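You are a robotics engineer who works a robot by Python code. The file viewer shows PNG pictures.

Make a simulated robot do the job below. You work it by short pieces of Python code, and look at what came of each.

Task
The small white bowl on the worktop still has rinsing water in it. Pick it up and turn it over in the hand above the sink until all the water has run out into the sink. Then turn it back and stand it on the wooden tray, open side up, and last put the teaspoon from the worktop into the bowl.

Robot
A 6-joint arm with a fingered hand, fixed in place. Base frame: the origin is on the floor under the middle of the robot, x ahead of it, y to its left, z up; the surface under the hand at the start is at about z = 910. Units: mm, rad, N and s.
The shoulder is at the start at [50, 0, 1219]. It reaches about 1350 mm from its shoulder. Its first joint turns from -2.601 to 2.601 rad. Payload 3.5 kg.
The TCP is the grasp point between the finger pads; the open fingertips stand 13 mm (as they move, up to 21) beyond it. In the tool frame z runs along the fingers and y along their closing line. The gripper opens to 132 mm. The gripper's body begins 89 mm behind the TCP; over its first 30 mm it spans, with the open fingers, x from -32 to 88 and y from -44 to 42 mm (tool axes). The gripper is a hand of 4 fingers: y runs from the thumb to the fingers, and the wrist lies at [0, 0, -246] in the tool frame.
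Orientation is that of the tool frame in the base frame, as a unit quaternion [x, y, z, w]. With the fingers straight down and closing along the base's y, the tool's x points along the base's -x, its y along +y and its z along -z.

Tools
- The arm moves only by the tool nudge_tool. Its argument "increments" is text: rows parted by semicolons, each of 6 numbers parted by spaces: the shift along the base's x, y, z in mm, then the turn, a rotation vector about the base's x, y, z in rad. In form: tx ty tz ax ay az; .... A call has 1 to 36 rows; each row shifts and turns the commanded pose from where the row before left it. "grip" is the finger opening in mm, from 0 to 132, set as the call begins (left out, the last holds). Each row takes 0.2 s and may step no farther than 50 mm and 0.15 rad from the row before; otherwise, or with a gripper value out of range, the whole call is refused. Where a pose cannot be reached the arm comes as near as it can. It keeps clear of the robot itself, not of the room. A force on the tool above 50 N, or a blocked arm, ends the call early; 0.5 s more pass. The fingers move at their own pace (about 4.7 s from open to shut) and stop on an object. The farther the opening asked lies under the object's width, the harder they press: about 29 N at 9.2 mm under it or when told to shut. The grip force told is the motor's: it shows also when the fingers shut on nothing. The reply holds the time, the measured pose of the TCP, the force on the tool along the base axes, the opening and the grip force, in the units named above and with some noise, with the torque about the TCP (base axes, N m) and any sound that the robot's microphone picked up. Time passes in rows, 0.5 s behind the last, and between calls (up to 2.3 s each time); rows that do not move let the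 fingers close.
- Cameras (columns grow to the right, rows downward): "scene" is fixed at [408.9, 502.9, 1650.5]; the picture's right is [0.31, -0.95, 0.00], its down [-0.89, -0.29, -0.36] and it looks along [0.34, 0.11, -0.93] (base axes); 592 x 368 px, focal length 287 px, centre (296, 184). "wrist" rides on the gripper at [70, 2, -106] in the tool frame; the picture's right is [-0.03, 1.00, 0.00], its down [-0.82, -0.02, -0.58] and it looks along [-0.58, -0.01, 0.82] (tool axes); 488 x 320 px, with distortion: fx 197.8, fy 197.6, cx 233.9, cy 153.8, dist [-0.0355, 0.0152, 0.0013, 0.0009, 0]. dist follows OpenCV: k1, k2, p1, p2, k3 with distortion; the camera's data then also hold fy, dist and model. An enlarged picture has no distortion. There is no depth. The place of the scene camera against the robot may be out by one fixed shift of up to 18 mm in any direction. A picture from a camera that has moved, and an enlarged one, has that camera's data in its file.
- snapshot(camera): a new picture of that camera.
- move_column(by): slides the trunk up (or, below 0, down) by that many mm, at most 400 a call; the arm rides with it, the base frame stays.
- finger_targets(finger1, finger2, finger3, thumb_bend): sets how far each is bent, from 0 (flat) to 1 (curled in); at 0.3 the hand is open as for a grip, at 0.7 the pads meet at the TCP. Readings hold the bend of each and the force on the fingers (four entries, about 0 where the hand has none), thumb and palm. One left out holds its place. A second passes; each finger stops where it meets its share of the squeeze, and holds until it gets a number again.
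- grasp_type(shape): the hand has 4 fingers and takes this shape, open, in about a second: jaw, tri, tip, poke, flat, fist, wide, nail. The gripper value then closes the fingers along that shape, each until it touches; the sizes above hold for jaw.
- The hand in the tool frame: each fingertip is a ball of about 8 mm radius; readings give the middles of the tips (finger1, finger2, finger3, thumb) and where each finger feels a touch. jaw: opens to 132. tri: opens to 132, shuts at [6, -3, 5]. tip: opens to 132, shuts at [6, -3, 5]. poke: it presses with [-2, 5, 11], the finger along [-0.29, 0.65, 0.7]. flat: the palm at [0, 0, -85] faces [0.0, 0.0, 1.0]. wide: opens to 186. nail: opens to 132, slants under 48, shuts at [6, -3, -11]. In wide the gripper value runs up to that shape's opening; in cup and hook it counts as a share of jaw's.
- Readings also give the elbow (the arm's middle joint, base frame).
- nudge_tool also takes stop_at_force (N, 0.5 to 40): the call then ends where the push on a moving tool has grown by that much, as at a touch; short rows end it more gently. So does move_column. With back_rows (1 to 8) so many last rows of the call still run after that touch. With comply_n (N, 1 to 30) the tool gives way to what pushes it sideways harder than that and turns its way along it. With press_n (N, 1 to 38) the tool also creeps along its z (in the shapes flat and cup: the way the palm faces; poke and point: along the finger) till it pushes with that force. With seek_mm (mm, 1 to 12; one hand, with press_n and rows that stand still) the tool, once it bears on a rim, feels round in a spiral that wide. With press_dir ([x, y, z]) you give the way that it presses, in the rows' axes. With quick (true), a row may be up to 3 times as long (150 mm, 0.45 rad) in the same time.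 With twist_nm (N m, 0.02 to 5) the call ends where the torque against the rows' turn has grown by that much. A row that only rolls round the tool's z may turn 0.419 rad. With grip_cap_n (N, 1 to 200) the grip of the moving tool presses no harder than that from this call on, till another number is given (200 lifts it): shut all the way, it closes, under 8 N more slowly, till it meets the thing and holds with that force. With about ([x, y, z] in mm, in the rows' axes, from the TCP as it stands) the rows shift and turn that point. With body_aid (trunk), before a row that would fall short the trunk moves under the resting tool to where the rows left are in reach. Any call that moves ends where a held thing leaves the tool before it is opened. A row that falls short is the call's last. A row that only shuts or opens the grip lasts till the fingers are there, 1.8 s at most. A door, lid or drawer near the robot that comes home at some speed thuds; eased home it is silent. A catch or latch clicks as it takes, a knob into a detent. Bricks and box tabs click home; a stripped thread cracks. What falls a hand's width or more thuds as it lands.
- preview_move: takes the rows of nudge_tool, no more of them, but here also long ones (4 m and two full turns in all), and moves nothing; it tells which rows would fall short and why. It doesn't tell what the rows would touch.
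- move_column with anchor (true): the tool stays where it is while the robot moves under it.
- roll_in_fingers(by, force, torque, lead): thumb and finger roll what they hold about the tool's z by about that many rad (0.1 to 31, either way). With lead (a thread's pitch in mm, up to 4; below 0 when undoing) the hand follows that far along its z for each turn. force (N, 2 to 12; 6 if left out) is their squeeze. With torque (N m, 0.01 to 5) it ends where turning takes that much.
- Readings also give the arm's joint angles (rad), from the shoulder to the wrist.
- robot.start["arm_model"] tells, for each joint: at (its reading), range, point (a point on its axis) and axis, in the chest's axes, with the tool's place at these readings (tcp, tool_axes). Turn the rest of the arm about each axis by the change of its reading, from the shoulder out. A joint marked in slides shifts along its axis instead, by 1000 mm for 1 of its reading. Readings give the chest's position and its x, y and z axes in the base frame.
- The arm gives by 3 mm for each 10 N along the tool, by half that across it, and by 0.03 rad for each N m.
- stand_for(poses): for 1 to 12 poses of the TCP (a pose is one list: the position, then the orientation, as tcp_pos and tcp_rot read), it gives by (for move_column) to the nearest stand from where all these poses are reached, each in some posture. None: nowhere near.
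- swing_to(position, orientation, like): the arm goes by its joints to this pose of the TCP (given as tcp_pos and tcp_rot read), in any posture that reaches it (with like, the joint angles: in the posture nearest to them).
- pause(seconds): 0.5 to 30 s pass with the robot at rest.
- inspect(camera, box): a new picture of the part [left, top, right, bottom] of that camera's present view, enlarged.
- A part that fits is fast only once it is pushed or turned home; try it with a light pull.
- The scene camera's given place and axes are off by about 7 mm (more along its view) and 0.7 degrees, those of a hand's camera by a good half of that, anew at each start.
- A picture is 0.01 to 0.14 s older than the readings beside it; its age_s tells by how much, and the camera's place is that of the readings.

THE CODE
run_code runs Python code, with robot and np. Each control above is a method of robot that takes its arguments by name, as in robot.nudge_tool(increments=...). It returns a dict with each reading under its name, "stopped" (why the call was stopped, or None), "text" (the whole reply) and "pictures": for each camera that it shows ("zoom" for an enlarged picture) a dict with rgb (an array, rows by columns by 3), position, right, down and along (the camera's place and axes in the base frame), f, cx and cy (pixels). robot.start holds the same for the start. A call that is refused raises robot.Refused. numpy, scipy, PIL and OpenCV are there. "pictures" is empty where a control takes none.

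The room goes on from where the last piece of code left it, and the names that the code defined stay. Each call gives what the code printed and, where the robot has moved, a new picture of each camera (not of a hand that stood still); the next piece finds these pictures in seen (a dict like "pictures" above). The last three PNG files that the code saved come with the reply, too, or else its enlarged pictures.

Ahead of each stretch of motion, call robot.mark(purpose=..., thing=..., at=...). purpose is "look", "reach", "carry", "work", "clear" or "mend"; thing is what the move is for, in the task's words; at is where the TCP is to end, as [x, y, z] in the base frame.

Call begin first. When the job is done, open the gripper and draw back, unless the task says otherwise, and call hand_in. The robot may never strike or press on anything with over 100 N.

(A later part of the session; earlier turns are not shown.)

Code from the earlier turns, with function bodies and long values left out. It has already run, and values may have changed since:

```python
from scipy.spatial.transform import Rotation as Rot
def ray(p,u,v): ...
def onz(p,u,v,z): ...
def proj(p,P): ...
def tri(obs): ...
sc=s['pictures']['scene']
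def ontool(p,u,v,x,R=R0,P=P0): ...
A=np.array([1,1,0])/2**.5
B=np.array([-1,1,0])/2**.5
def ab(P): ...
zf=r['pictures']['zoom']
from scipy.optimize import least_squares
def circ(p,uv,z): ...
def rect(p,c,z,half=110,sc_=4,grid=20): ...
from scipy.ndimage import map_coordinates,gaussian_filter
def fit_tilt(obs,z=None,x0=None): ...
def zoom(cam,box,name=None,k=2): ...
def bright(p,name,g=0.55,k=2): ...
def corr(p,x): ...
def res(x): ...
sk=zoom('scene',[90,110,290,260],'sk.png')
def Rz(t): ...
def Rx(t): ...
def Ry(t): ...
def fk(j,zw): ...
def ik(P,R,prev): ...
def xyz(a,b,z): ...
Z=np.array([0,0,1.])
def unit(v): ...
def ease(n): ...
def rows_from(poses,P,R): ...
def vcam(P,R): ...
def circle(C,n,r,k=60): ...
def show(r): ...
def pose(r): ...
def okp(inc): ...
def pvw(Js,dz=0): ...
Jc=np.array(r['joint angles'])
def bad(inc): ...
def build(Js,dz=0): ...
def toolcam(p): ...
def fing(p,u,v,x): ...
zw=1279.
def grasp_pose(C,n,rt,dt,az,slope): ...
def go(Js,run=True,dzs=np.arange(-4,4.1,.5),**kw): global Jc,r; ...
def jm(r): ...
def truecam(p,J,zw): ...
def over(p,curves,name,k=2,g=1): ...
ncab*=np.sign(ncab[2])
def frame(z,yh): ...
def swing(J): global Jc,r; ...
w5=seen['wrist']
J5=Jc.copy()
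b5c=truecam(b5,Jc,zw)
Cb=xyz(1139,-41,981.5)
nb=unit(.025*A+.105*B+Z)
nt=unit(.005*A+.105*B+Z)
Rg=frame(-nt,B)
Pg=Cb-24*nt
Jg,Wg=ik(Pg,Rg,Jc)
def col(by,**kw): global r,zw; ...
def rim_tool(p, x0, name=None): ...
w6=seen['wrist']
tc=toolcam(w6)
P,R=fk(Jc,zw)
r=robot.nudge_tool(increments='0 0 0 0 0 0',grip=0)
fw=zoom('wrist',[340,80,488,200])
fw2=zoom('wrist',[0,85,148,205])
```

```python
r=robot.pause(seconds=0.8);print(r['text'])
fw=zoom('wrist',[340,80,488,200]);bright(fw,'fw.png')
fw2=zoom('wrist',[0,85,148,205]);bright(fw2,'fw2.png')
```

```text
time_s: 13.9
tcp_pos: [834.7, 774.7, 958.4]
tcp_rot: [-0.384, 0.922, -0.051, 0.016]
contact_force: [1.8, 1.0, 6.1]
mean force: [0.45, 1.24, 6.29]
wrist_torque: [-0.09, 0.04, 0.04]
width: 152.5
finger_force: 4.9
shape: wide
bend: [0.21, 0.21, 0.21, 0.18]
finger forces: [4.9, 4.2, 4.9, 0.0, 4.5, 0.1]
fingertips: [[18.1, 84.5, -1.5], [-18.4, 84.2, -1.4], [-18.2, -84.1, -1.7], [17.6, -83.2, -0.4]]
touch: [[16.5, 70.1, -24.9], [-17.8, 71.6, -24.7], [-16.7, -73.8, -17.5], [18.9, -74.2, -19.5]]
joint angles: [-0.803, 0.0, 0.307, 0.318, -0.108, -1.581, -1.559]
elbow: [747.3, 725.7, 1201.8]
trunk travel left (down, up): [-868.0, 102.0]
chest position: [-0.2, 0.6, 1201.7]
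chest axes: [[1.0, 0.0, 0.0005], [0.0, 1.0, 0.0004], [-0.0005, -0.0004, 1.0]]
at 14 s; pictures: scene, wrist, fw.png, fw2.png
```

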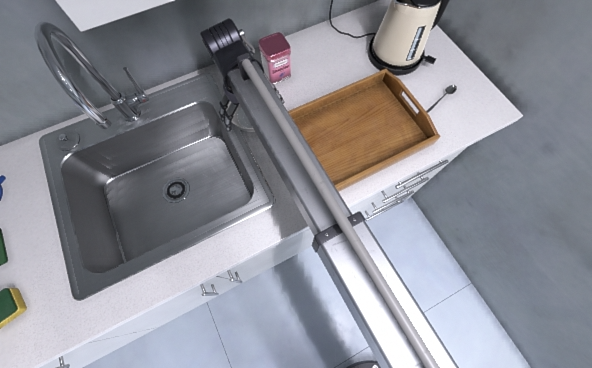

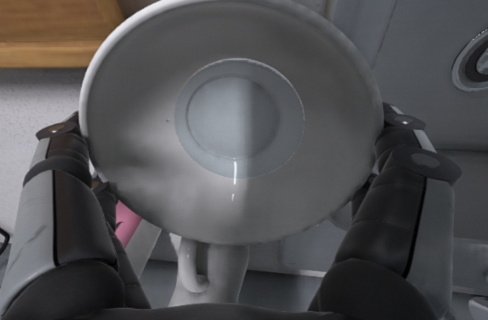

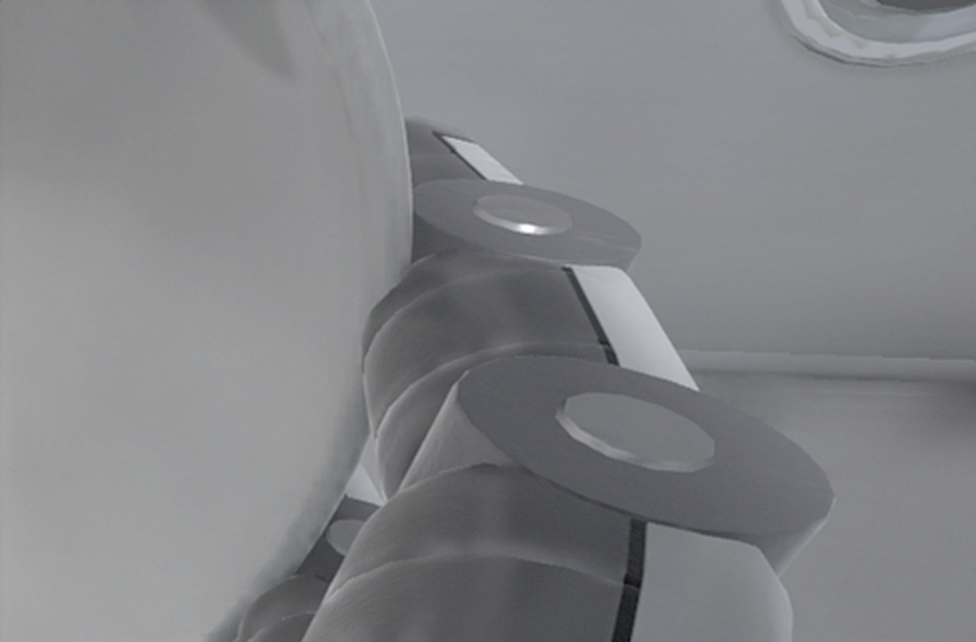

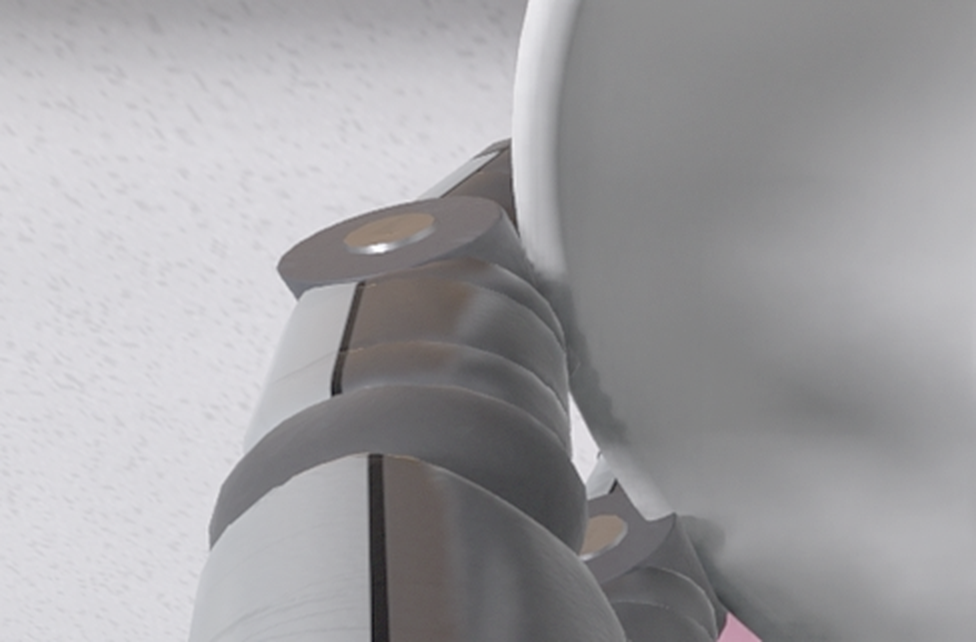

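```python
def rimfit(p,x0,name=None):
    tc=toolcam(p);g=gaussian_filter(p['rgb'].astype(float),(.7,.7,0));h,w=g.shape[:2]
    x=np.array(x0,float)
    def pts(x,dr=0):
        n=unit(np.array([x[3],x[4],1.]));u=unit(np.array([1.,0,0])-n*n[0]);v=np.cross(n,u)
        return x[:3]+(75+dr)*(np.cos(th)[:,None]*u+np.sin(th)[:,None]*v)
    th=np.radians(np.r_[np.arange(-66,67,2.),np.arange(128,233,3.)])
    for rng in (4,2.5,1.5):
        ds=np.linspace(-rng,rng,41);uv=np.array([proj(tc,pts(x,d)) for d in ds])
        ok=((uv[...,0]>2)&(uv[...,0]<w-3)&(uv[...,1]>2)&(uv[...,1]<h-3)).all(0)
        val=np.stack([map_coordinates(g[...,c],[uv[...,1]-.5,uv[...,0]-.5],order=1) for c in range(3)],-1)
        gr=np.linalg.norm(np.gradient(gaussian_filter(val,(2,0,0)),axis=0),axis=-1);i=gr.argmax(0)
        ok&=(i>0)&(i<40);E=uv[i,np.arange(len(th))][ok];D=np.array([ray(tc,u,v)[1] for u,v in E]);o=tc['position']
        def f(x):
            n=unit(np.array([x[3],x[4],1.]));X=o+D*(((x[:3]-o)@n)/(D@n))[:,None];return np.linalg.norm(X-x[:3],axis=1)-75
        q=least_squares(f,x,loss='soft_l1',f_scale=.3);x=q.x
    if name:over(tc,[pts(x)],name)
    return x,np.median(abs(q.fun))
full=[0,0,488,320]
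h0=zoom('wrist',full)
robot.mark(purpose='carry',thing='small white bowl',at=[835,775,993])
col(10);h1=zoom('wrist',full)
r=robot.pause(seconds=1.5);print(r['text']);h2=zoom('wrist',full)
for i,h in enumerate((h0,h1,h2)):print(rimfit(h,[0,0,-23,0,0],'h%d.png'%i))
```

```text
time_s: 14.8
tcp_pos: [836.3, 774.2, 967.9]
tcp_rot: [-0.385, 0.922, -0.049, 0.016]
contact_force: [-0.3, 0.4, 1.1]
wrist_torque: [0.03, 0.0, 0.05]
width: 149.3
finger_force: 8.9
shape: wide
bend: [0.25, 0.24, 0.25, 0.21]
finger forces: [4.4, 4.6, 4.8, 0.0, 3.6, 0.0]
fingertips: [[18.5, 80.2, 1.7], [-19.0, 80.2, 1.1], [-18.5, -78.7, 1.1], [17.8, -79.8, 1.9]]
touch: [[16.6, 72.1, -15.6], [-17.6, 72.3, -15.3], [-17.0, -71.7, -8.1], [18.3, -72.4, -9.2]]
joint angles: [-0.801, 0.0, 0.307, 0.318, -0.105, -1.581, -1.56]
elbow: [749.8, 721.8, 1212.9]
trunk travel left (down, up): [-878.0, 92.0]
chest position: [0.1, -0.7, 1213.0]
chest axes: [[1.0, 0.0, 0.0002], [0.0, 1.0, 0.0001], [-0.0002, -0.0001, 1.0]]
time_s: 16.3
tcp_pos: [836.4, 774.3, 967.7]
tcp_rot: [-0.385, 0.921, -0.05, 0.015]
contact_force: [0.2, 0.2, -0.5]
mean force: [-0.3, 0.42, 0.5]
wrist_torque: [-0.03, 0.06, 0.04]
width: 132.4
finger_force: 21.3
shape: wide
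bend: [0.28, 0.27, 0.27, 0.17]
finger forces: [17.0, 19.1, 17.7, 0.0, 17.3, 0.0]
fingertips: [[17.8, 76.9, 1.8], [-18.3, 77.3, 1.4], [-18.3, -77.5, 2.2], [19.3, -77.4, 1.9]]
touch: [[16.9, 70.2, -12.8], [-17.8, 72.8, -14.9], [-16.7, -72.9, -7.8], [17.7, -73.4, -8.8]]
joint angles: [-0.801, 0.0, 0.307, 0.318, -0.105, -1.583, -1.56]
elbow: [752.8, 723.5, 1211.9]
trunk travel left (down, up): [-878.0, 92.0]
chest position: [0.3, -0.6, 1213.0]
chest axes: [[1.0, 0.0, 0.0], [0.0, 1.0, 0.0], [0.0, 0.0, 1.0]]
(array([ -0.409,  -0.719, -21.855,   0.012,   0.03 ]), np.float64(0.13470624889176008))
(array([ -1.918,   0.278, -19.938,  -0.015,  -0.017]), np.float64(0.6325221807046759))
(array([ -1.64 ,   0.339, -19.758,  -0.025,  -0.01 ]), np.float64(0.5802490345410121))
at 16 s; pictures: scene, wrist, h0.png, h1.png, h2.png
```

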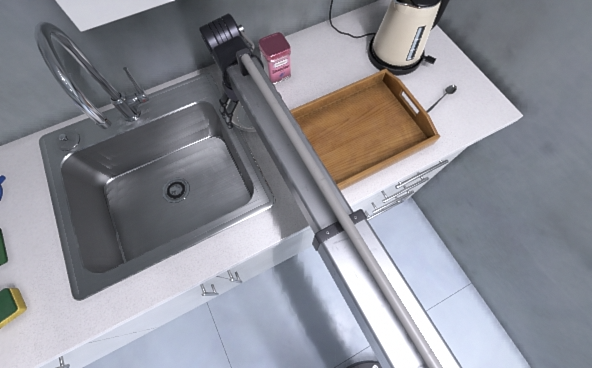

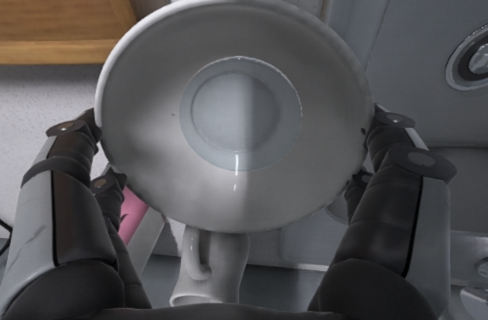

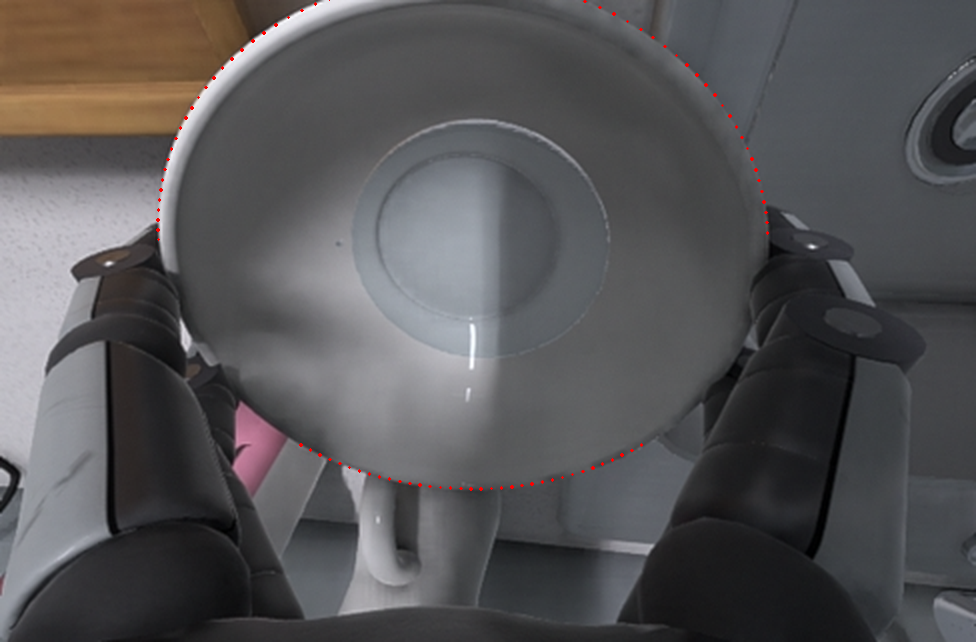

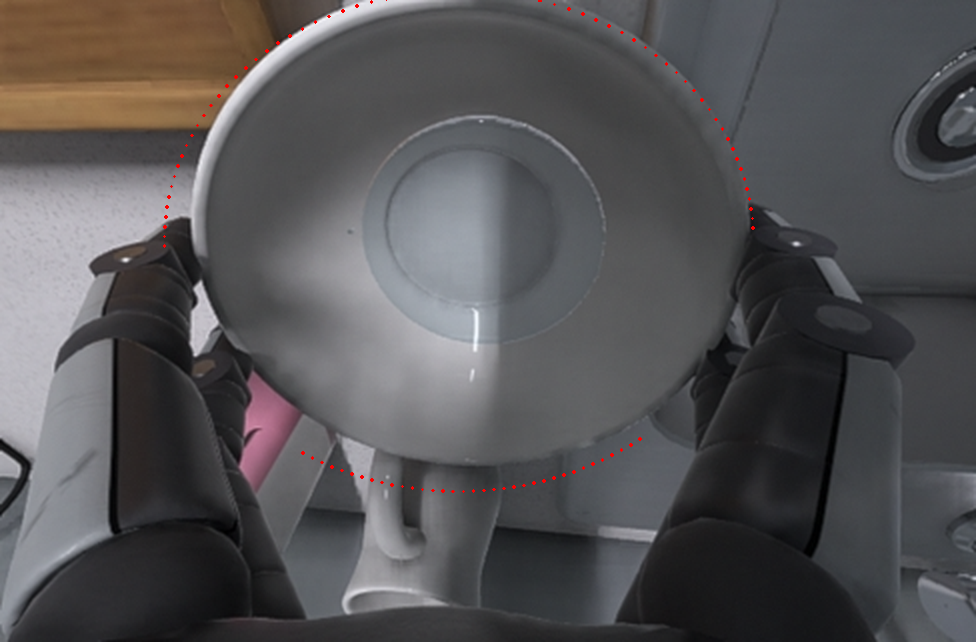

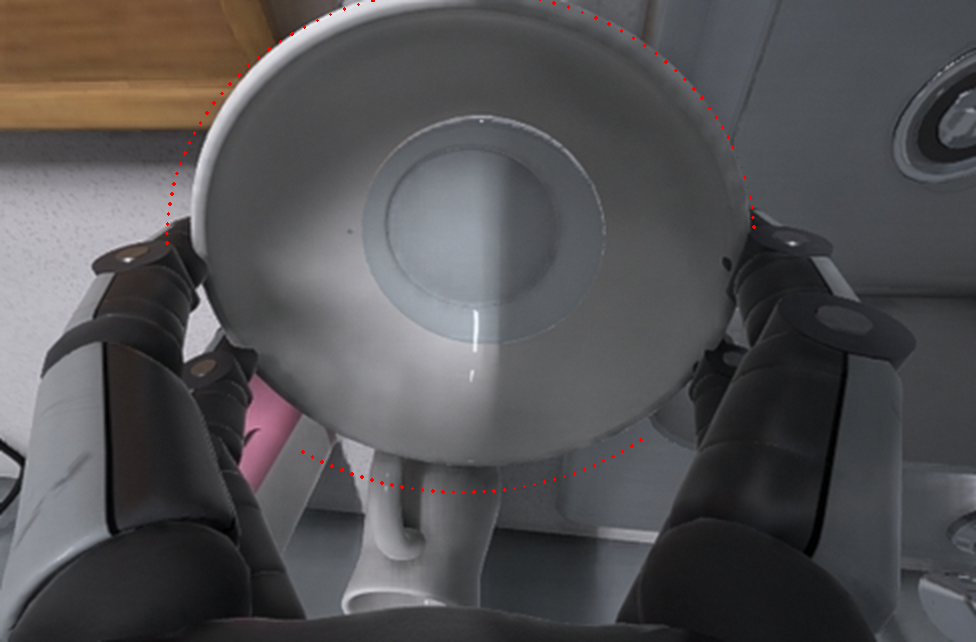

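```python
for h in (h1,h2):print(rimfit(h,[0,1,-12,0,0.04]))
col(5);h3=zoom('wrist',full)
x3,e=rimfit(h3,[0,1,-11,0,0.04],'h3.png');print(x3,e,rimfit(h3,[0,1,-7,0,0.04]))
```

```text
(array([ -0.641,   0.692, -11.679,   0.016,   0.033]), np.float64(0.1236819774280633))
(array([ -0.512,   0.451, -11.841,   0.012,   0.04 ]), np.float64(0.1264623480810272))
time_s: 17.1
tcp_pos: [836.6, 775.0, 973.8]
tcp_rot: [-0.385, 0.922, -0.051, 0.015]
contact_force: [0.2, 0.3, -3.9]
wrist_torque: [0.0, 0.0, -0.01]
width: 124.7
finger_force: 27.7
shape: wide
bend: [0.28, 0.27, 0.28, 0.31]
finger forces: [24.7, 24.8, 24.2, 0.1, 23.9, 0.0]
fingertips: [[17.8, 76.9, 1.8], [-17.6, 77.0, 1.1], [-18.0, -77.0, 1.7], [19.3, -77.4, 1.9]]
touch: [[17.4, 72.0, -12.8], [-18.0, 71.7, -14.0], [-17.0, -72.2, -8.3], [18.3, -71.8, -7.8]]
joint angles: [-0.801, 0.0, 0.307, 0.318, -0.106, -1.581, -1.559]
elbow: [749.6, 719.4, 1218.8]
trunk travel left (down, up): [-883.0, 87.0]
chest position: [-0.2, 0.7, 1219.7]
chest axes: [[1.0, 0.0, -0.0004], [0.0, 1.0, -0.0004], [0.0004, 0.0004, 1.0]]
[ 0.57  -0.562 -8.712 -0.045  0.037] 0.45857200621549055 (array([  0.031,   0.743, -10.337,  -0.008,   0.034]), np.float64(0.28691850545445163))
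at 17 s; pictures: scene, wrist, h3.png
```

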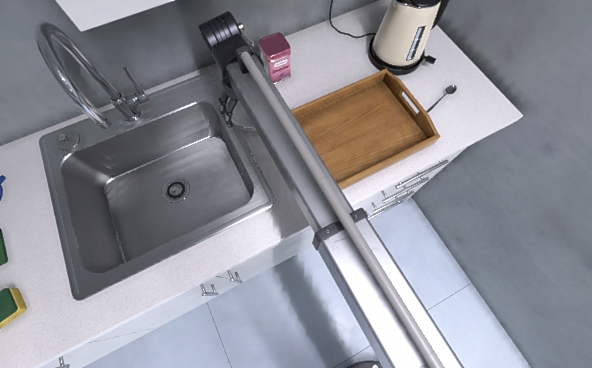

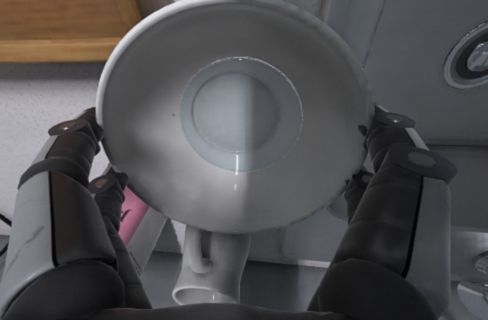

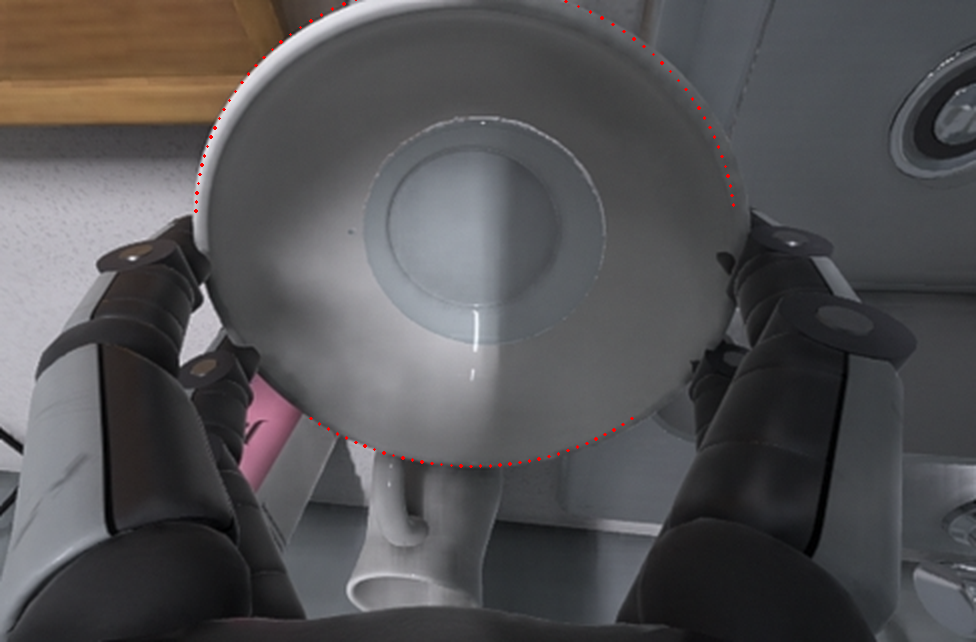

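```python
r=robot.pause(seconds=2.5);print(r['text']);h4=zoom('wrist',full)
x2=[-.5,.45,-11.8,.012,.04]
def rimfit(p,x0,name=None,rngs=(1.6,1.2,1.0)):
    tc=toolcam(p);g=gaussian_filter(p['rgb'].astype(float),(.7,.7,0));h,w=g.shape[:2]
    x=np.array(x0,float);th=np.radians(np.r_[np.arange(-66,67,1.5),np.arange(128,233,2.)])
    def pts(x,dr=0):
        n=unit(np.array([x[3],x[4],1.]));u=unit(np.array([1.,0,0])-n*n[0]);v=np.cross(n,u)
        return x[:3]+(75+dr)*(np.cos(th)[:,None]*u+np.sin(th)[:,None]*v)
    for rng in rngs:
        ds=np.linspace(-rng,rng,41);uv=np.array([proj(tc,pts(x,d)) for d in ds])
        ok=((uv[...,0]>2)&(uv[...,0]<w-3)&(uv[...,1]>2)&(uv[...,1]<h-3)).all(0)
        val=np.stack([map_coordinates(g[...,c],[uv[...,1]-.5,uv[...,0]-.5],order=3) for c in range(3)],-1)
        gr=np.linalg.norm(np.gradient(val,axis=0),axis=-1);i=gr.argmax(0)
        ok&=(i>0)&(i<40);E=uv[i,np.arange(len(th))][ok];D=np.array([ray(tc,u,v)[1] for u,v in E]);o=tc['position']
        def f(x):
            n=unit(np.array([x[3],x[4],1.]));X=o+D*(((x[:3]-o)@n)/(D@n))[:,None];return np.linalg.norm(X-x[:3],axis=1)-75
        q=least_squares(f,x,loss='soft_l1',f_scale=.2);x=q.x
    if name:over(tc,[pts(x)],name)
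    return x,float(np.median(abs(q.fun))),int(ok.sum())
for h in (h2,h3):print(rimfit(h,x2))
print(rimfit(h4,x2,'h4.png'))
```

```text
time_s: 19.6
tcp_pos: [836.6, 774.8, 974.3]
tcp_rot: [-0.385, 0.922, -0.05, 0.016]
contact_force: [0.0, -0.8, -4.3]
mean force: [0.1, 0.14, -4.42]
wrist_torque: [-0.02, 0.01, 0.04]
width: 124.5
finger_force: 28.9
shape: wide
bend: [0.28, 0.28, 0.28, 0.31]
finger forces: [27.6, 29.4, 28.3, 0.1, 27.4, 0.0]
fingertips: [[17.7, 76.4, 0.6], [-17.6, 77.0, 1.1], [-18.0, -77.0, 1.7], [19.3, -77.4, 1.9]]
touch: [[16.4, 72.0, -13.1], [-18.3, 72.7, -13.9], [-16.7, -72.1, -8.3], [18.0, -72.5, -7.5]]
joint angles: [-0.801, 0.0, 0.307, 0.318, -0.106, -1.581, -1.559]
elbow: [749.6, 719.4, 1218.8]
trunk travel left (down, up): [-883.0, 87.0]
chest position: [-0.4, 0.5, 1219.9]
chest axes: [[1.0, 0.0, -0.0003], [0.0, 1.0, -0.0003], [0.0003, 0.0003, 1.0]]
(array([ -0.661,   0.354, -12.138,   0.016,   0.044]), 0.09313616883971321, 108)
(array([ -0.626,   0.581, -11.973,   0.006,   0.046]), 0.08076232189280574, 107)
(array([ -0.666,   0.713, -11.918,   0.002,   0.047]), 0.08243181388371568, 105)
at 20 s; pictures: scene, wrist, h4.png
```

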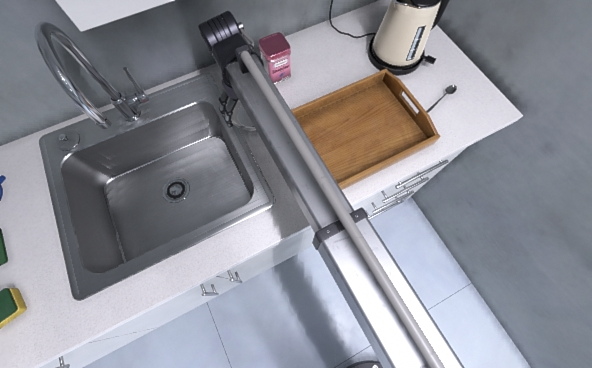

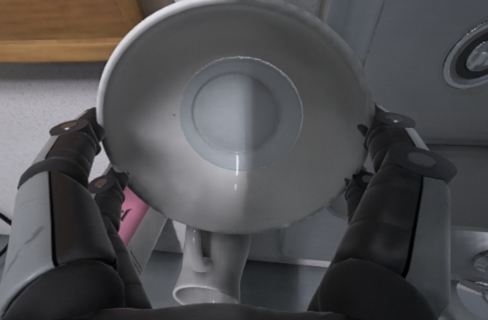

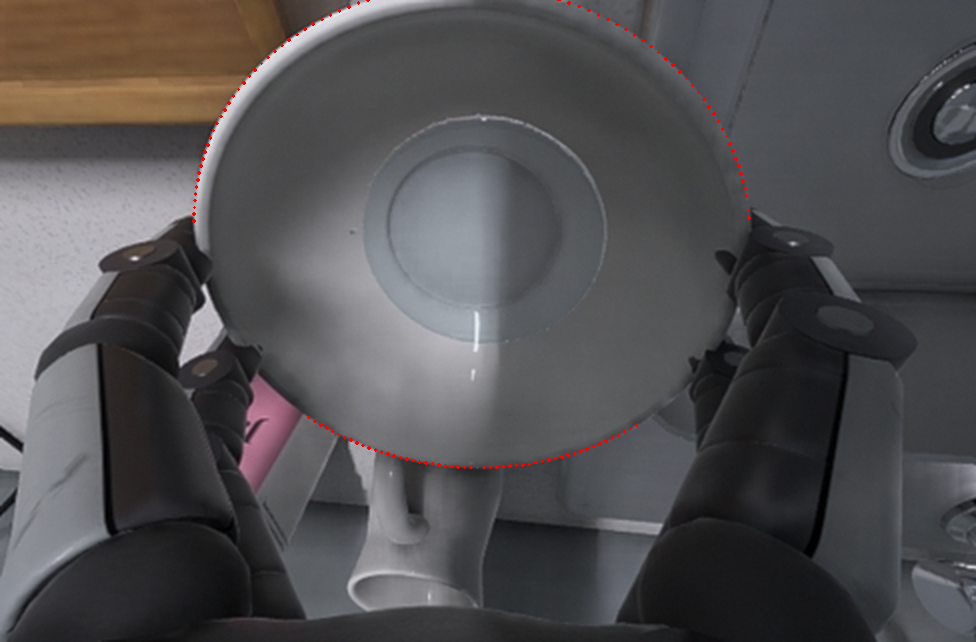

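```python
print('DIP f1',fing(h4,792/2,240/2,28.3),'th',fing(h4,135/2,255/2,28.3),'f3',fing(h4,204/2,367/2,-7.7))
cT=np.array([-.66,.7,-11.9]);nT=unit(np.array([.002,.047,1]))
Qb=Rot.align_vectors([[0,0,1]],[nT])[0].as_matrix()   # tool axes in the bowl's frame
def bowl_pts(P,R):
    L=[circle(cT+d*nT,nT,rr,36) for d,rr in [(0,75),(15,73),(30,68),(45,59),(60,45),(72,36)]]
    return np.vstack(L)@R.T+P
def pourJ(th,alip,b):
    yaw=np.arctan2(b+35,1040-35);f=np.cos(yaw)*A+np.sin(yaw)*B;l=np.cross(Z,f)
    R=frame(-Z*np.cos(th)+f*np.sin(th),l)@Qb
    lip=np.array([50,0,1000.])+f*(alip-35)/np.cos(yaw)
    return ik(lip-R@(cT+[75,0,0]),R,np.array([0,0,0,0,0,th-np.pi/2,-np.pi/2]))[0]
def pourJ(th,alip,b):
    yaw=np.arctan2(b+35,1040-35);L=(alip-35)/np.cos(yaw)-234.4*np.sin(th)+75*np.cos(th)
    return np.array([-(yaw+np.pi/4),0,(L-480)/2000,(L-480)/2000,.03,th-np.pi/2,-np.pi/2-.03*np.sin(th)])
keys=[pourJ(np.radians(t),a,175) for t,a in [(35,1005),(62,1025),(90,1030),(145,1030)]]
def report(Ja,Jb,z,n=6):
    for t in np.linspace(0,1,n):
        P,R=fk(Ja+(Jb-Ja)*t,z);X=bowl_pts(P,R);Xa=np.c_[X@A,X@B,X[:,2]]
        F=np.array([[sx*26,sy*88,zz] for sx in(-1,1) for sy in(-1,1) for zz in (8,-25)])@R.T+P;H=np.vstack([X,F]);Ha=np.c_[H@A,H@B,H[:,2]]
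        dsp=np.sqrt((Ha[:,0]-1133)**2+(Ha[:,1]-280)**2+np.maximum(0,1110-Ha[:,2])**2).min()-14
        print('tilt %3.0f'%np.degrees(np.arccos(-(R@nT)[2])),'lip',ab(P+R@(cT+[75,0,0])).round(),'min',Xa.min(0).round(),'max',Xa.max(0).round(),'spout %.0f'%dsp,'cam',ab(P+R@[88,0,-89]).round())
report(Jc,keys[0],zw+25,8)
for a_,b_ in zip(keys[:-1],keys[1:]):print();report(a_,b_,1120,4)
print(keys)
print('spout tri',[ab(onz(zf,520/2,615/2,z)) for z in (1100,1120)])
print('sink edge from wrist',ab(onz(b5c,828/2,100/2,913)),ab(onz(b5c,790/2,280/2,913)),'drain',ab(tri([(truecam(w5,J5,1279),438,84),(sk,262,196)])[0]))
```

```text
DIP f1 [ 28.3    73.759 -24.377] th [ 28.3   -72.735 -24.34 ] f3 [ -7.7  -73.13 -22.85]
tilt   3 lip [1064.  -42. 1011.] min [1064. -117.  936.] max [1214.   32. 1014.] spout 240 cam [1051.  -35. 1087.]
tilt   5 lip [1058.  -11. 1004.] min [1058.  -83.  935.] max [1207.   67. 1017.] spout 206 cam [1038.   -6. 1080.]
tilt  10 lip [1051.   20. 1000.] min [1051.  -49.  936.] max [1199.  101. 1025.] spout 172 cam [1025.   23. 1074.]
tilt  15 lip [1044.   52.  998.] min [1044.  -15.  938.] max [1190.  135. 1035.] spout 138 cam [1011.   51. 1069.]
tilt  20 lip [1036.   83.  997.] min [1035.   18.  943.] max [1180.  168. 1048.] spout 107 cam [ 997.   79. 1065.]
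tilt  25 lip [1027.  114.  999.] min [1025.   51.  950.] max [1168.  200. 1062.] spout 81 cam [ 982.  107. 1063.]
tilt  30 lip [1016.  144. 1003.] min [1014.   82.  960.] max [1154.  231. 1078.] spout 64 cam [ 967.  134. 1063.]
tilt  35 lip [1005.  174. 1008.] min [1002.  113.  972.] max [1139.  261. 1095.] spout 41 cam [ 951.  160. 1064.]

tilt  35 lip [1005.  174.  885.] min [1002.  113.  849.] max [1139.  261.  972.] spout 138 cam [951. 160. 941.]
tilt  44 lip [1014.  175.  900.] min [1011.  113.  875.] max [1142.  261. 1004.] spout 111 cam [953. 160. 946.]
tilt  53 lip [1021.  176.  920.] min [1017.  112.  905.] max [1144.  259. 1039.] spout 86 cam [953. 159. 955.]
tilt  62 lip [1025.  175.  944.] min [1020.  110.  937.] max [1139.  257. 1077.] spout 69 cam [952. 159. 968.]

tilt  62 lip [1025.  175.  944.] min [1020.  110.  937.] max [1139.  257. 1077.] spout 69 cam [952. 159. 968.]
tilt  71 lip [1032.  176.  975.] min [1025.  108.  972.] max [1136.  255. 1117.] spout 54 cam [956. 159. 986.]
tilt  81 lip [1034.  175. 1009.] min [1023.  105. 1008.] max [1125.  252. 1157.] spout 48 cam [ 957.  158. 1008.]
tilt  90 lip [1030.  173. 1046.] min [1011.  101. 1046.] max [1109.  247. 1196.] spout 54 cam [ 955.  157. 1032.]

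tilt  90 lip [1030.  173. 1046.] min [1011.  101. 1046.] max [1109.  247. 1196.] spout 54 cam [ 955.  157. 1032.]
tilt 108 lip [1054.  176. 1123.] min [1002.   98. 1123.] max [1112.  246. 1268.] spout 57 cam [ 987.  162. 1086.]
tilt 127 lip [1054.  174. 1200.] min [ 964.   91. 1200.] max [1089.  239. 1335.] spout 79 cam [1002.  164. 1143.]
tilt 145 lip [1031.  167. 1269.] min [ 909.   81. 1269.] max [1045.  229. 1392.] spout 117 cam [ 998.  162. 1198.]
[array([-0.991,  0.   ,  0.219,  0.219,  0.03 , -0.96 , -1.588]), array([-0.991,  0.   ,  0.18 ,  0.18 ,  0.03 , -0.489, -1.597]), array([-0.991,  0.   ,  0.151,  0.151,  0.03 ,  0.   , -1.601]), array([-0.991,  0.   ,  0.17 ,  0.17 ,  0.03 ,  0.96 , -1.588])]
spout tri [array([1149.185,  284.003, 1100.   ]), array([1130.859,  276.1  , 1120.   ])]
sink edge from wrist [1074.543   49.262  913.   ] [1132.705   51.521  913.   ] drain [1113.79   274.833  753.444]
at 20 s; pictures: none, as the robot has not moved
```

```python
keys=[pourJ(np.radians(t),a,175) for t,a in [(28,1000),(58,1022),(85,1028),(138,1000)]]
robot.mark(purpose='carry',thing='small white bowl',at=[round(float(v)) for v in fk(keys[0],1115)[0]])
if col(22):
    swing(keys[0])
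    h5=zoom('wrist',full);x5=rimfit(h5,x2,'h5.png');print(x5)
```

```text
time_s: 20.6
tcp_pos: [836.6, 774.7, 995.3]
tcp_rot: [-0.385, 0.922, -0.049, 0.016]
contact_force: [-0.3, -0.1, -4.2]
wrist_torque: [0.0, 0.02, 0.05]
width: 124.5
finger_force: 28.8
shape: wide
bend: [0.28, 0.28, 0.28, 0.31]
finger forces: [27.5, 29.6, 28.1, 0.0, 27.8, 0.0]
fingertips: [[17.7, 76.4, 0.6], [-17.6, 77.0, 1.1], [-18.0, -77.0, 1.7], [19.3, -77.4, 1.9]]
touch: [[17.2, 72.8, -12.9], [-17.9, 72.6, -13.7], [-16.7, -72.0, -8.7], [17.7, -72.4, -7.4]]
joint angles: [-0.801, 0.0, 0.307, 0.318, -0.105, -1.581, -1.559]
elbow: [750.0, 723.7, 1240.0]
trunk travel left (down, up): [-905.0, 65.0]
chest position: [0.9, -0.8, 1241.2]
chest axes: [[1.0, 0.0, -0.0003], [0.0, 1.0, -0.0003], [0.0003, 0.0003, 1.0]]
time_s: 22.7
tcp_pos: [624.4, 888.5, 1022.6]
tcp_rot: [-0.465, 0.852, 0.127, 0.205]
contact_force: [-0.9, -0.8, -4.1]
wrist_torque: [0.0, -0.01, -0.01]
width: 124.5
finger_force: 29.0
shape: wide
bend: [0.28, 0.28, 0.28, 0.31]
finger forces: [27.3, 29.7, 27.6, 0.0, 28.3, 0.0]
fingertips: [[17.7, 76.4, 0.6], [-17.6, 77.0, 1.1], [-18.0, -77.0, 1.7], [19.3, -77.4, 1.9]]
touch: [[15.8, 72.2, -11.6], [-18.4, 73.1, -14.3], [-16.8, -72.1, -7.5], [17.9, -71.8, -8.5]]
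joint angles: [-0.991, 0.0, 0.227, 0.236, 0.033, -1.086, -1.588]
elbow: [512.3, 705.1, 1243.0]
trunk travel left (down, up): [-905.0, 65.0]
chest position: [0.8, -0.8, 1241.1]
chest axes: [[1.0, 0.0, -0.0003], [0.0, 1.0, -0.0003], [0.0003, 0.0003, 1.0]]
aim [ 623.634  888.6   1022.628] [-0.991  0.     0.231  0.231  0.03  -1.082 -1.585]
(array([ -0.735,   0.776, -12.255,   0.008,   0.05 ]), 0.04885499363078338, 119)
at 23 s; pictures: scene, wrist, h5.png
```

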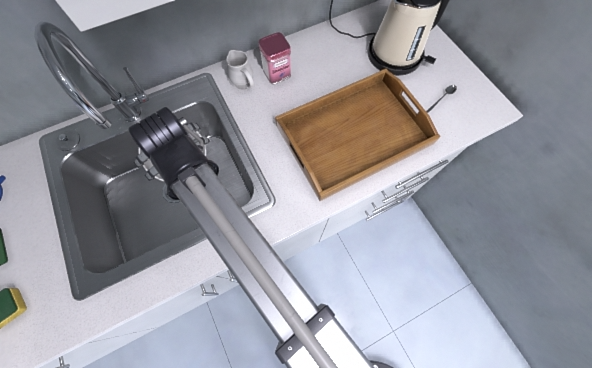

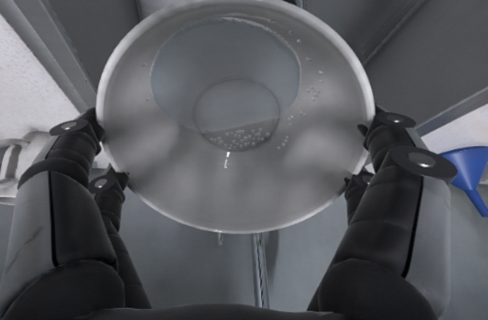

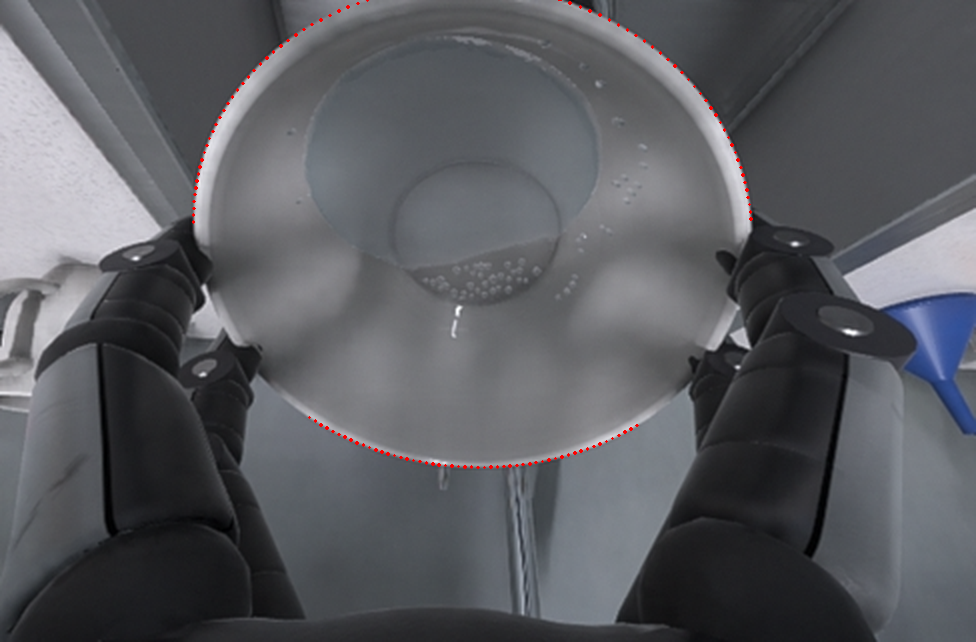

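```python
if col(1115-zw):
    robot.mark(purpose='work',thing='small white bowl',at=[round(float(v)) for v in fk(keys[3],zw)[0]])
    swing(keys[1]);h6=zoom('wrist',full);x6=rimfit(h6,x2,'h6.png');print(x6)
    if abs(x6[0][2]+12)<1.5 and x6[1]<.25:
        swing(keys[2]);h7=zoom('wrist',full);print(rimfit(h7,x2,'h7.png'))
```

```text
time_s: 25.7
tcp_pos: [624.9, 887.9, 897.9]
tcp_rot: [-0.465, 0.852, 0.127, 0.205]
contact_force: [-0.3, -1.1, -3.6]
wrist_torque: [-0.03, -0.01, -0.01]
width: 124.5
finger_force: 29.2
shape: wide
bend: [0.28, 0.28, 0.28, 0.31]
finger forces: [26.8, 30.1, 27.6, 0.1, 28.3, 0.0]
fingertips: [[17.7, 76.4, 0.6], [-17.6, 77.0, 1.1], [-18.0, -77.0, 1.7], [19.3, -77.4, 1.9]]
touch: [[16.5, 72.1, -12.3], [-18.3, 73.0, -13.9], [-17.3, -71.7, -8.3], [18.4, -71.9, -8.2]]
joint angles: [-0.99, 0.0, 0.227, 0.236, 0.033, -1.086, -1.59]
elbow: [510.1, 701.2, 1116.9]
trunk travel left (down, up): [-780.0, 190.0]
chest position: [-0.3, 1.2, 1116.7]
chest axes: [[1.0, 0.0, -0.0002], [0.0, 1.0, -0.0004], [0.0002, 0.0004, 1.0]]
time_s: 27.9
tcp_pos: [626.6, 887.1, 984.7]
tcp_rot: [-0.42, 0.767, 0.238, 0.423]
contact_force: [0.2, 0.6, -3.7]
wrist_torque: [-0.05, -0.01, 0.0]
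width: 124.1
finger_force: 29.1
shape: wide
bend: [0.28, 0.28, 0.28, 0.31]
finger forces: [26.9, 30.2, 26.8, 0.0, 28.8, 0.0]
fingertips: [[18.3, 76.8, 0.7], [-17.6, 77.0, 1.1], [-18.0, -77.0, 1.7], [19.3, -77.4, 1.9]]
touch: [[17.1, 72.4, -12.2], [-18.1, 73.1, -14.3], [-16.8, -71.7, -7.3], [17.4, -71.3, -7.5]]
joint angles: [-0.991, 0.0, 0.18, 0.188, 0.035, -0.557, -1.602]
elbow: [460.5, 627.5, 1113.5]
trunk travel left (down, up): [-780.0, 190.0]
chest position: [0.6, 0.6, 1116.0]
chest axes: [[1.0, 0.0, -0.0003], [0.0, 1.0, -0.0003], [0.0003, 0.0003, 1.0]]
aim [626.092 887.593 984.54 ] [-0.991  0.     0.185  0.185  0.03  -0.559 -1.596]
(array([ -0.683,   0.752, -12.229,   0.008,   0.05 ]), 0.07327749349701662, 117)
time_s: 29.6
tcp_pos: [615.1, 866.0, 1093.9]
tcp_rot: [-0.352, 0.649, 0.322, 0.593]
contact_force: [0.8, 0.4, -2.9]
wrist_torque: [-0.07, 0.06, -0.05]
width: 124.1
finger_force: 29.1
shape: wide
bend: [0.28, 0.28, 0.28, 0.31]
finger forces: [26.4, 30.7, 27.2, 0.0, 29.1, 0.1]
fingertips: [[18.3, 76.8, 0.7], [-17.6, 77.0, 1.1], [-18.0, -77.0, 1.7], [18.9, -78.0, 1.8]]
touch: [[17.2, 71.9, -12.0], [-17.8, 73.5, -13.7], [-16.8, -72.1, -8.2], [17.5, -72.1, -8.6]]
joint angles: [-0.991, 0.0, 0.148, 0.159, 0.028, -0.091, -1.599]
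elbow: [425.5, 573.8, 1113.7]
trunk travel left (down, up): [-780.0, 190.0]
chest position: [0.1, 0.8, 1114.9]
chest axes: [[1.0, 0.0, -0.0002], [0.0, 1.0, -0.0003], [0.0002, 0.0003, 1.0]]
aim [ 614.969  864.619 1093.543] [-0.991  0.     0.154  0.154  0.03  -0.087 -1.601]
(array([ -0.852,   1.388, -11.748,   0.017,   0.022]), 0.15373979116444048, 103)
at 30 s; pictures: scene, wrist, h6.png, h7.png
```

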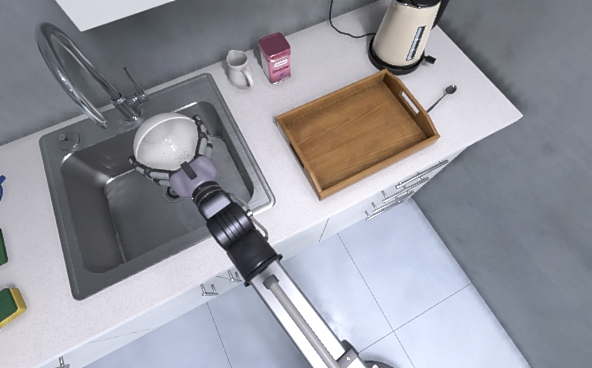

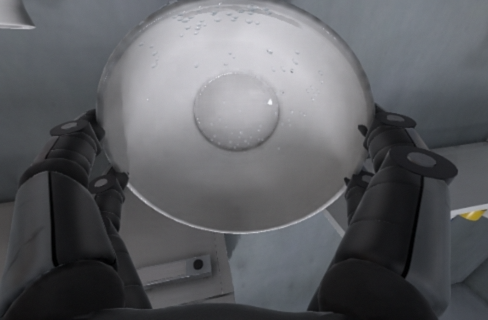

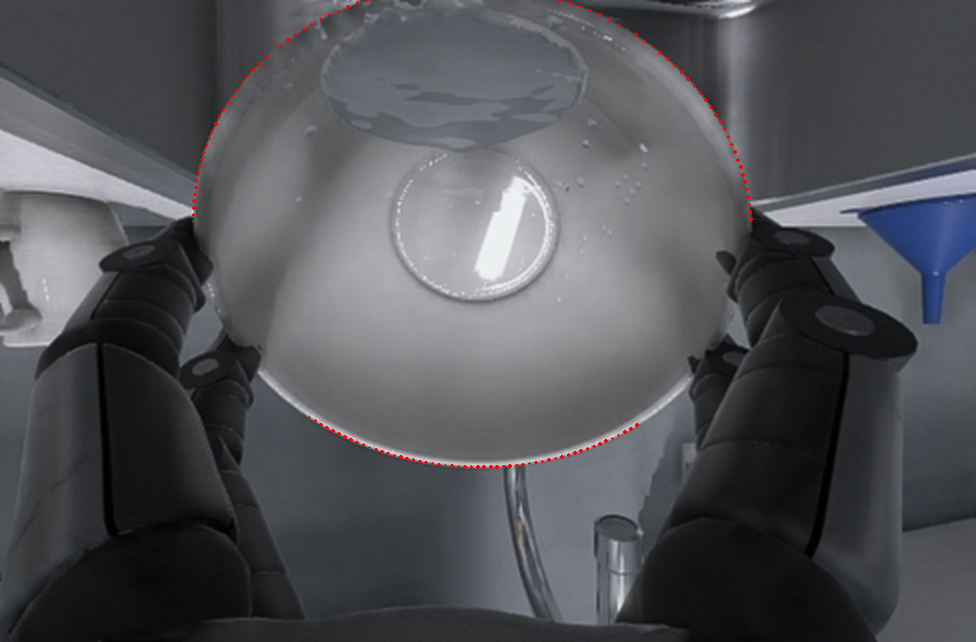

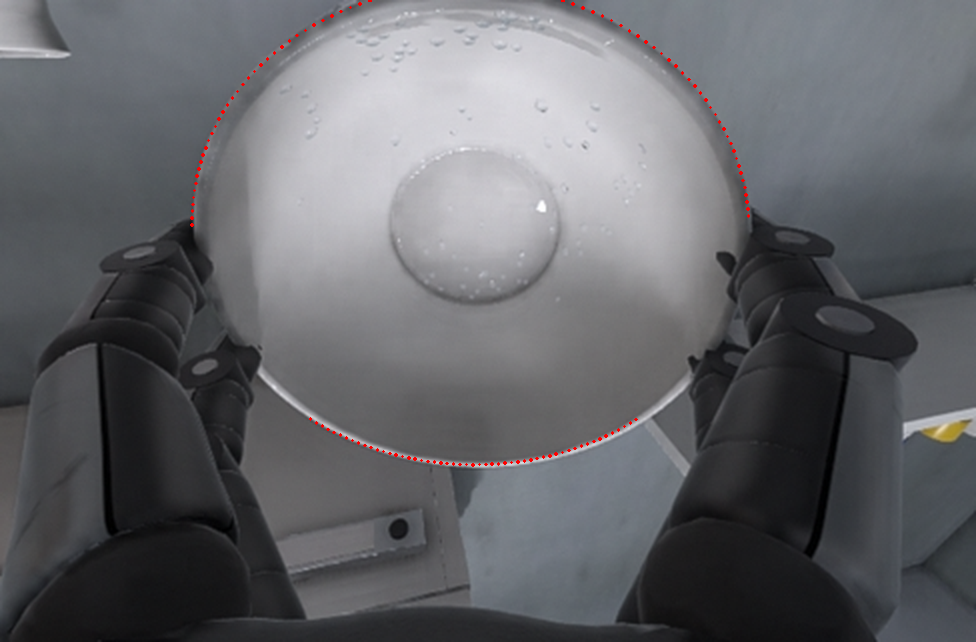

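```python
h7c=truecam(h7,Jc,zw);print('cab',[ab(tri([(h7c,u/2,v/2),(zf,200,77)])[0]) for u,v in [(470,590),(472,612)]])
oc=np.array(sc['position']);cl=[]
for t in np.linspace(0,1,8):
    X=bowl_pts(*fk(Jc+(keys[3]-Jc)*t,zw));cl.append(((oc-X)@ncab).min())
print(np.round(cl));report(Jc,keys[3],zw,5)
if min(cl)>35:
    swing(keys[3]);r=robot.pause(seconds=2);print(r['mean force'])
    h8=zoom('wrist',full);print(rimfit(h8,x2,'h8.png'))
    zoom('scene',[30,20,330,306],'s8.png')
```

```text
cab [array([1080.813,  177.638, 1355.327]), array([1070.15 ,  175.825, 1362.43 ])]
[168. 143. 119.  96.  78.  64.  56.  52.]
tilt  85 lip [1027.  173. 1020.] min [1014.  102. 1020.] max [1113.  248. 1169.] spout 53 cam [ 951.  156. 1013.]
tilt  98 lip [1040.  174. 1074.] min [1009.   99. 1074.] max [1109.  246. 1223.] spout 56 cam [ 967.  159. 1050.]
tilt 111 lip [1040.  173. 1131.] min [ 981.   94. 1131.] max [1093.  241. 1275.] spout 72 cam [ 974.  159. 1090.]
tilt 125 lip [1026.  168. 1187.] min [ 940.   86. 1187.] max [1064.  234. 1323.] spout 100 cam [ 972.  158. 1132.]
tilt 138 lip [1001.  162. 1239.] min [ 890.   76. 1239.] max [1020.  225. 1367.] spout 139 cam [ 960.  154. 1173.]
time_s: 32.3
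tcp_pos: [568.5, 782.8, 1298.2]
tcp_rot: [-0.161, 0.321, 0.442, 0.822]
contact_force: [0.7, 0.2, -4.4]
wrist_torque: [-0.05, 0.02, 0.02]
width: 124.1
finger_force: 29.1
shape: wide
bend: [0.28, 0.28, 0.28, 0.31]
finger forces: [26.3, 30.7, 26.8, 0.0, 29.0, 0.0]
fingertips: [[18.3, 76.4, 1.2], [-17.6, 77.0, 1.1], [-18.0, -77.0, 1.7], [18.9, -78.0, 1.8]]
touch: [[17.5, 71.8, -11.7], [-17.6, 72.7, -13.3], [-16.4, -72.3, -8.5], [17.8, -71.7, -8.3]]
joint angles: [-0.991, 0.0, 0.141, 0.15, 0.028, 0.838, -1.587]
elbow: [419.6, 561.7, 1114.9]
trunk travel left (down, up): [-780.0, 190.0]
chest position: [0.1, 0.8, 1114.7]
chest axes: [[1.0, 0.0, -0.0002], [0.0, 1.0, -0.0003], [0.0002, 0.0003, 1.0]]
aim [ 568.213  781.958 1297.954] [-0.991  0.     0.147  0.147  0.03   0.838 -1.591]
[-0.03, 0.0, -3.29]
(array([ -0.655,   0.727, -12.003,   0.011,   0.051]), 0.11633200234800256, 111)
at 34 s; pictures: scene, wrist, h8.png, s8.png
```

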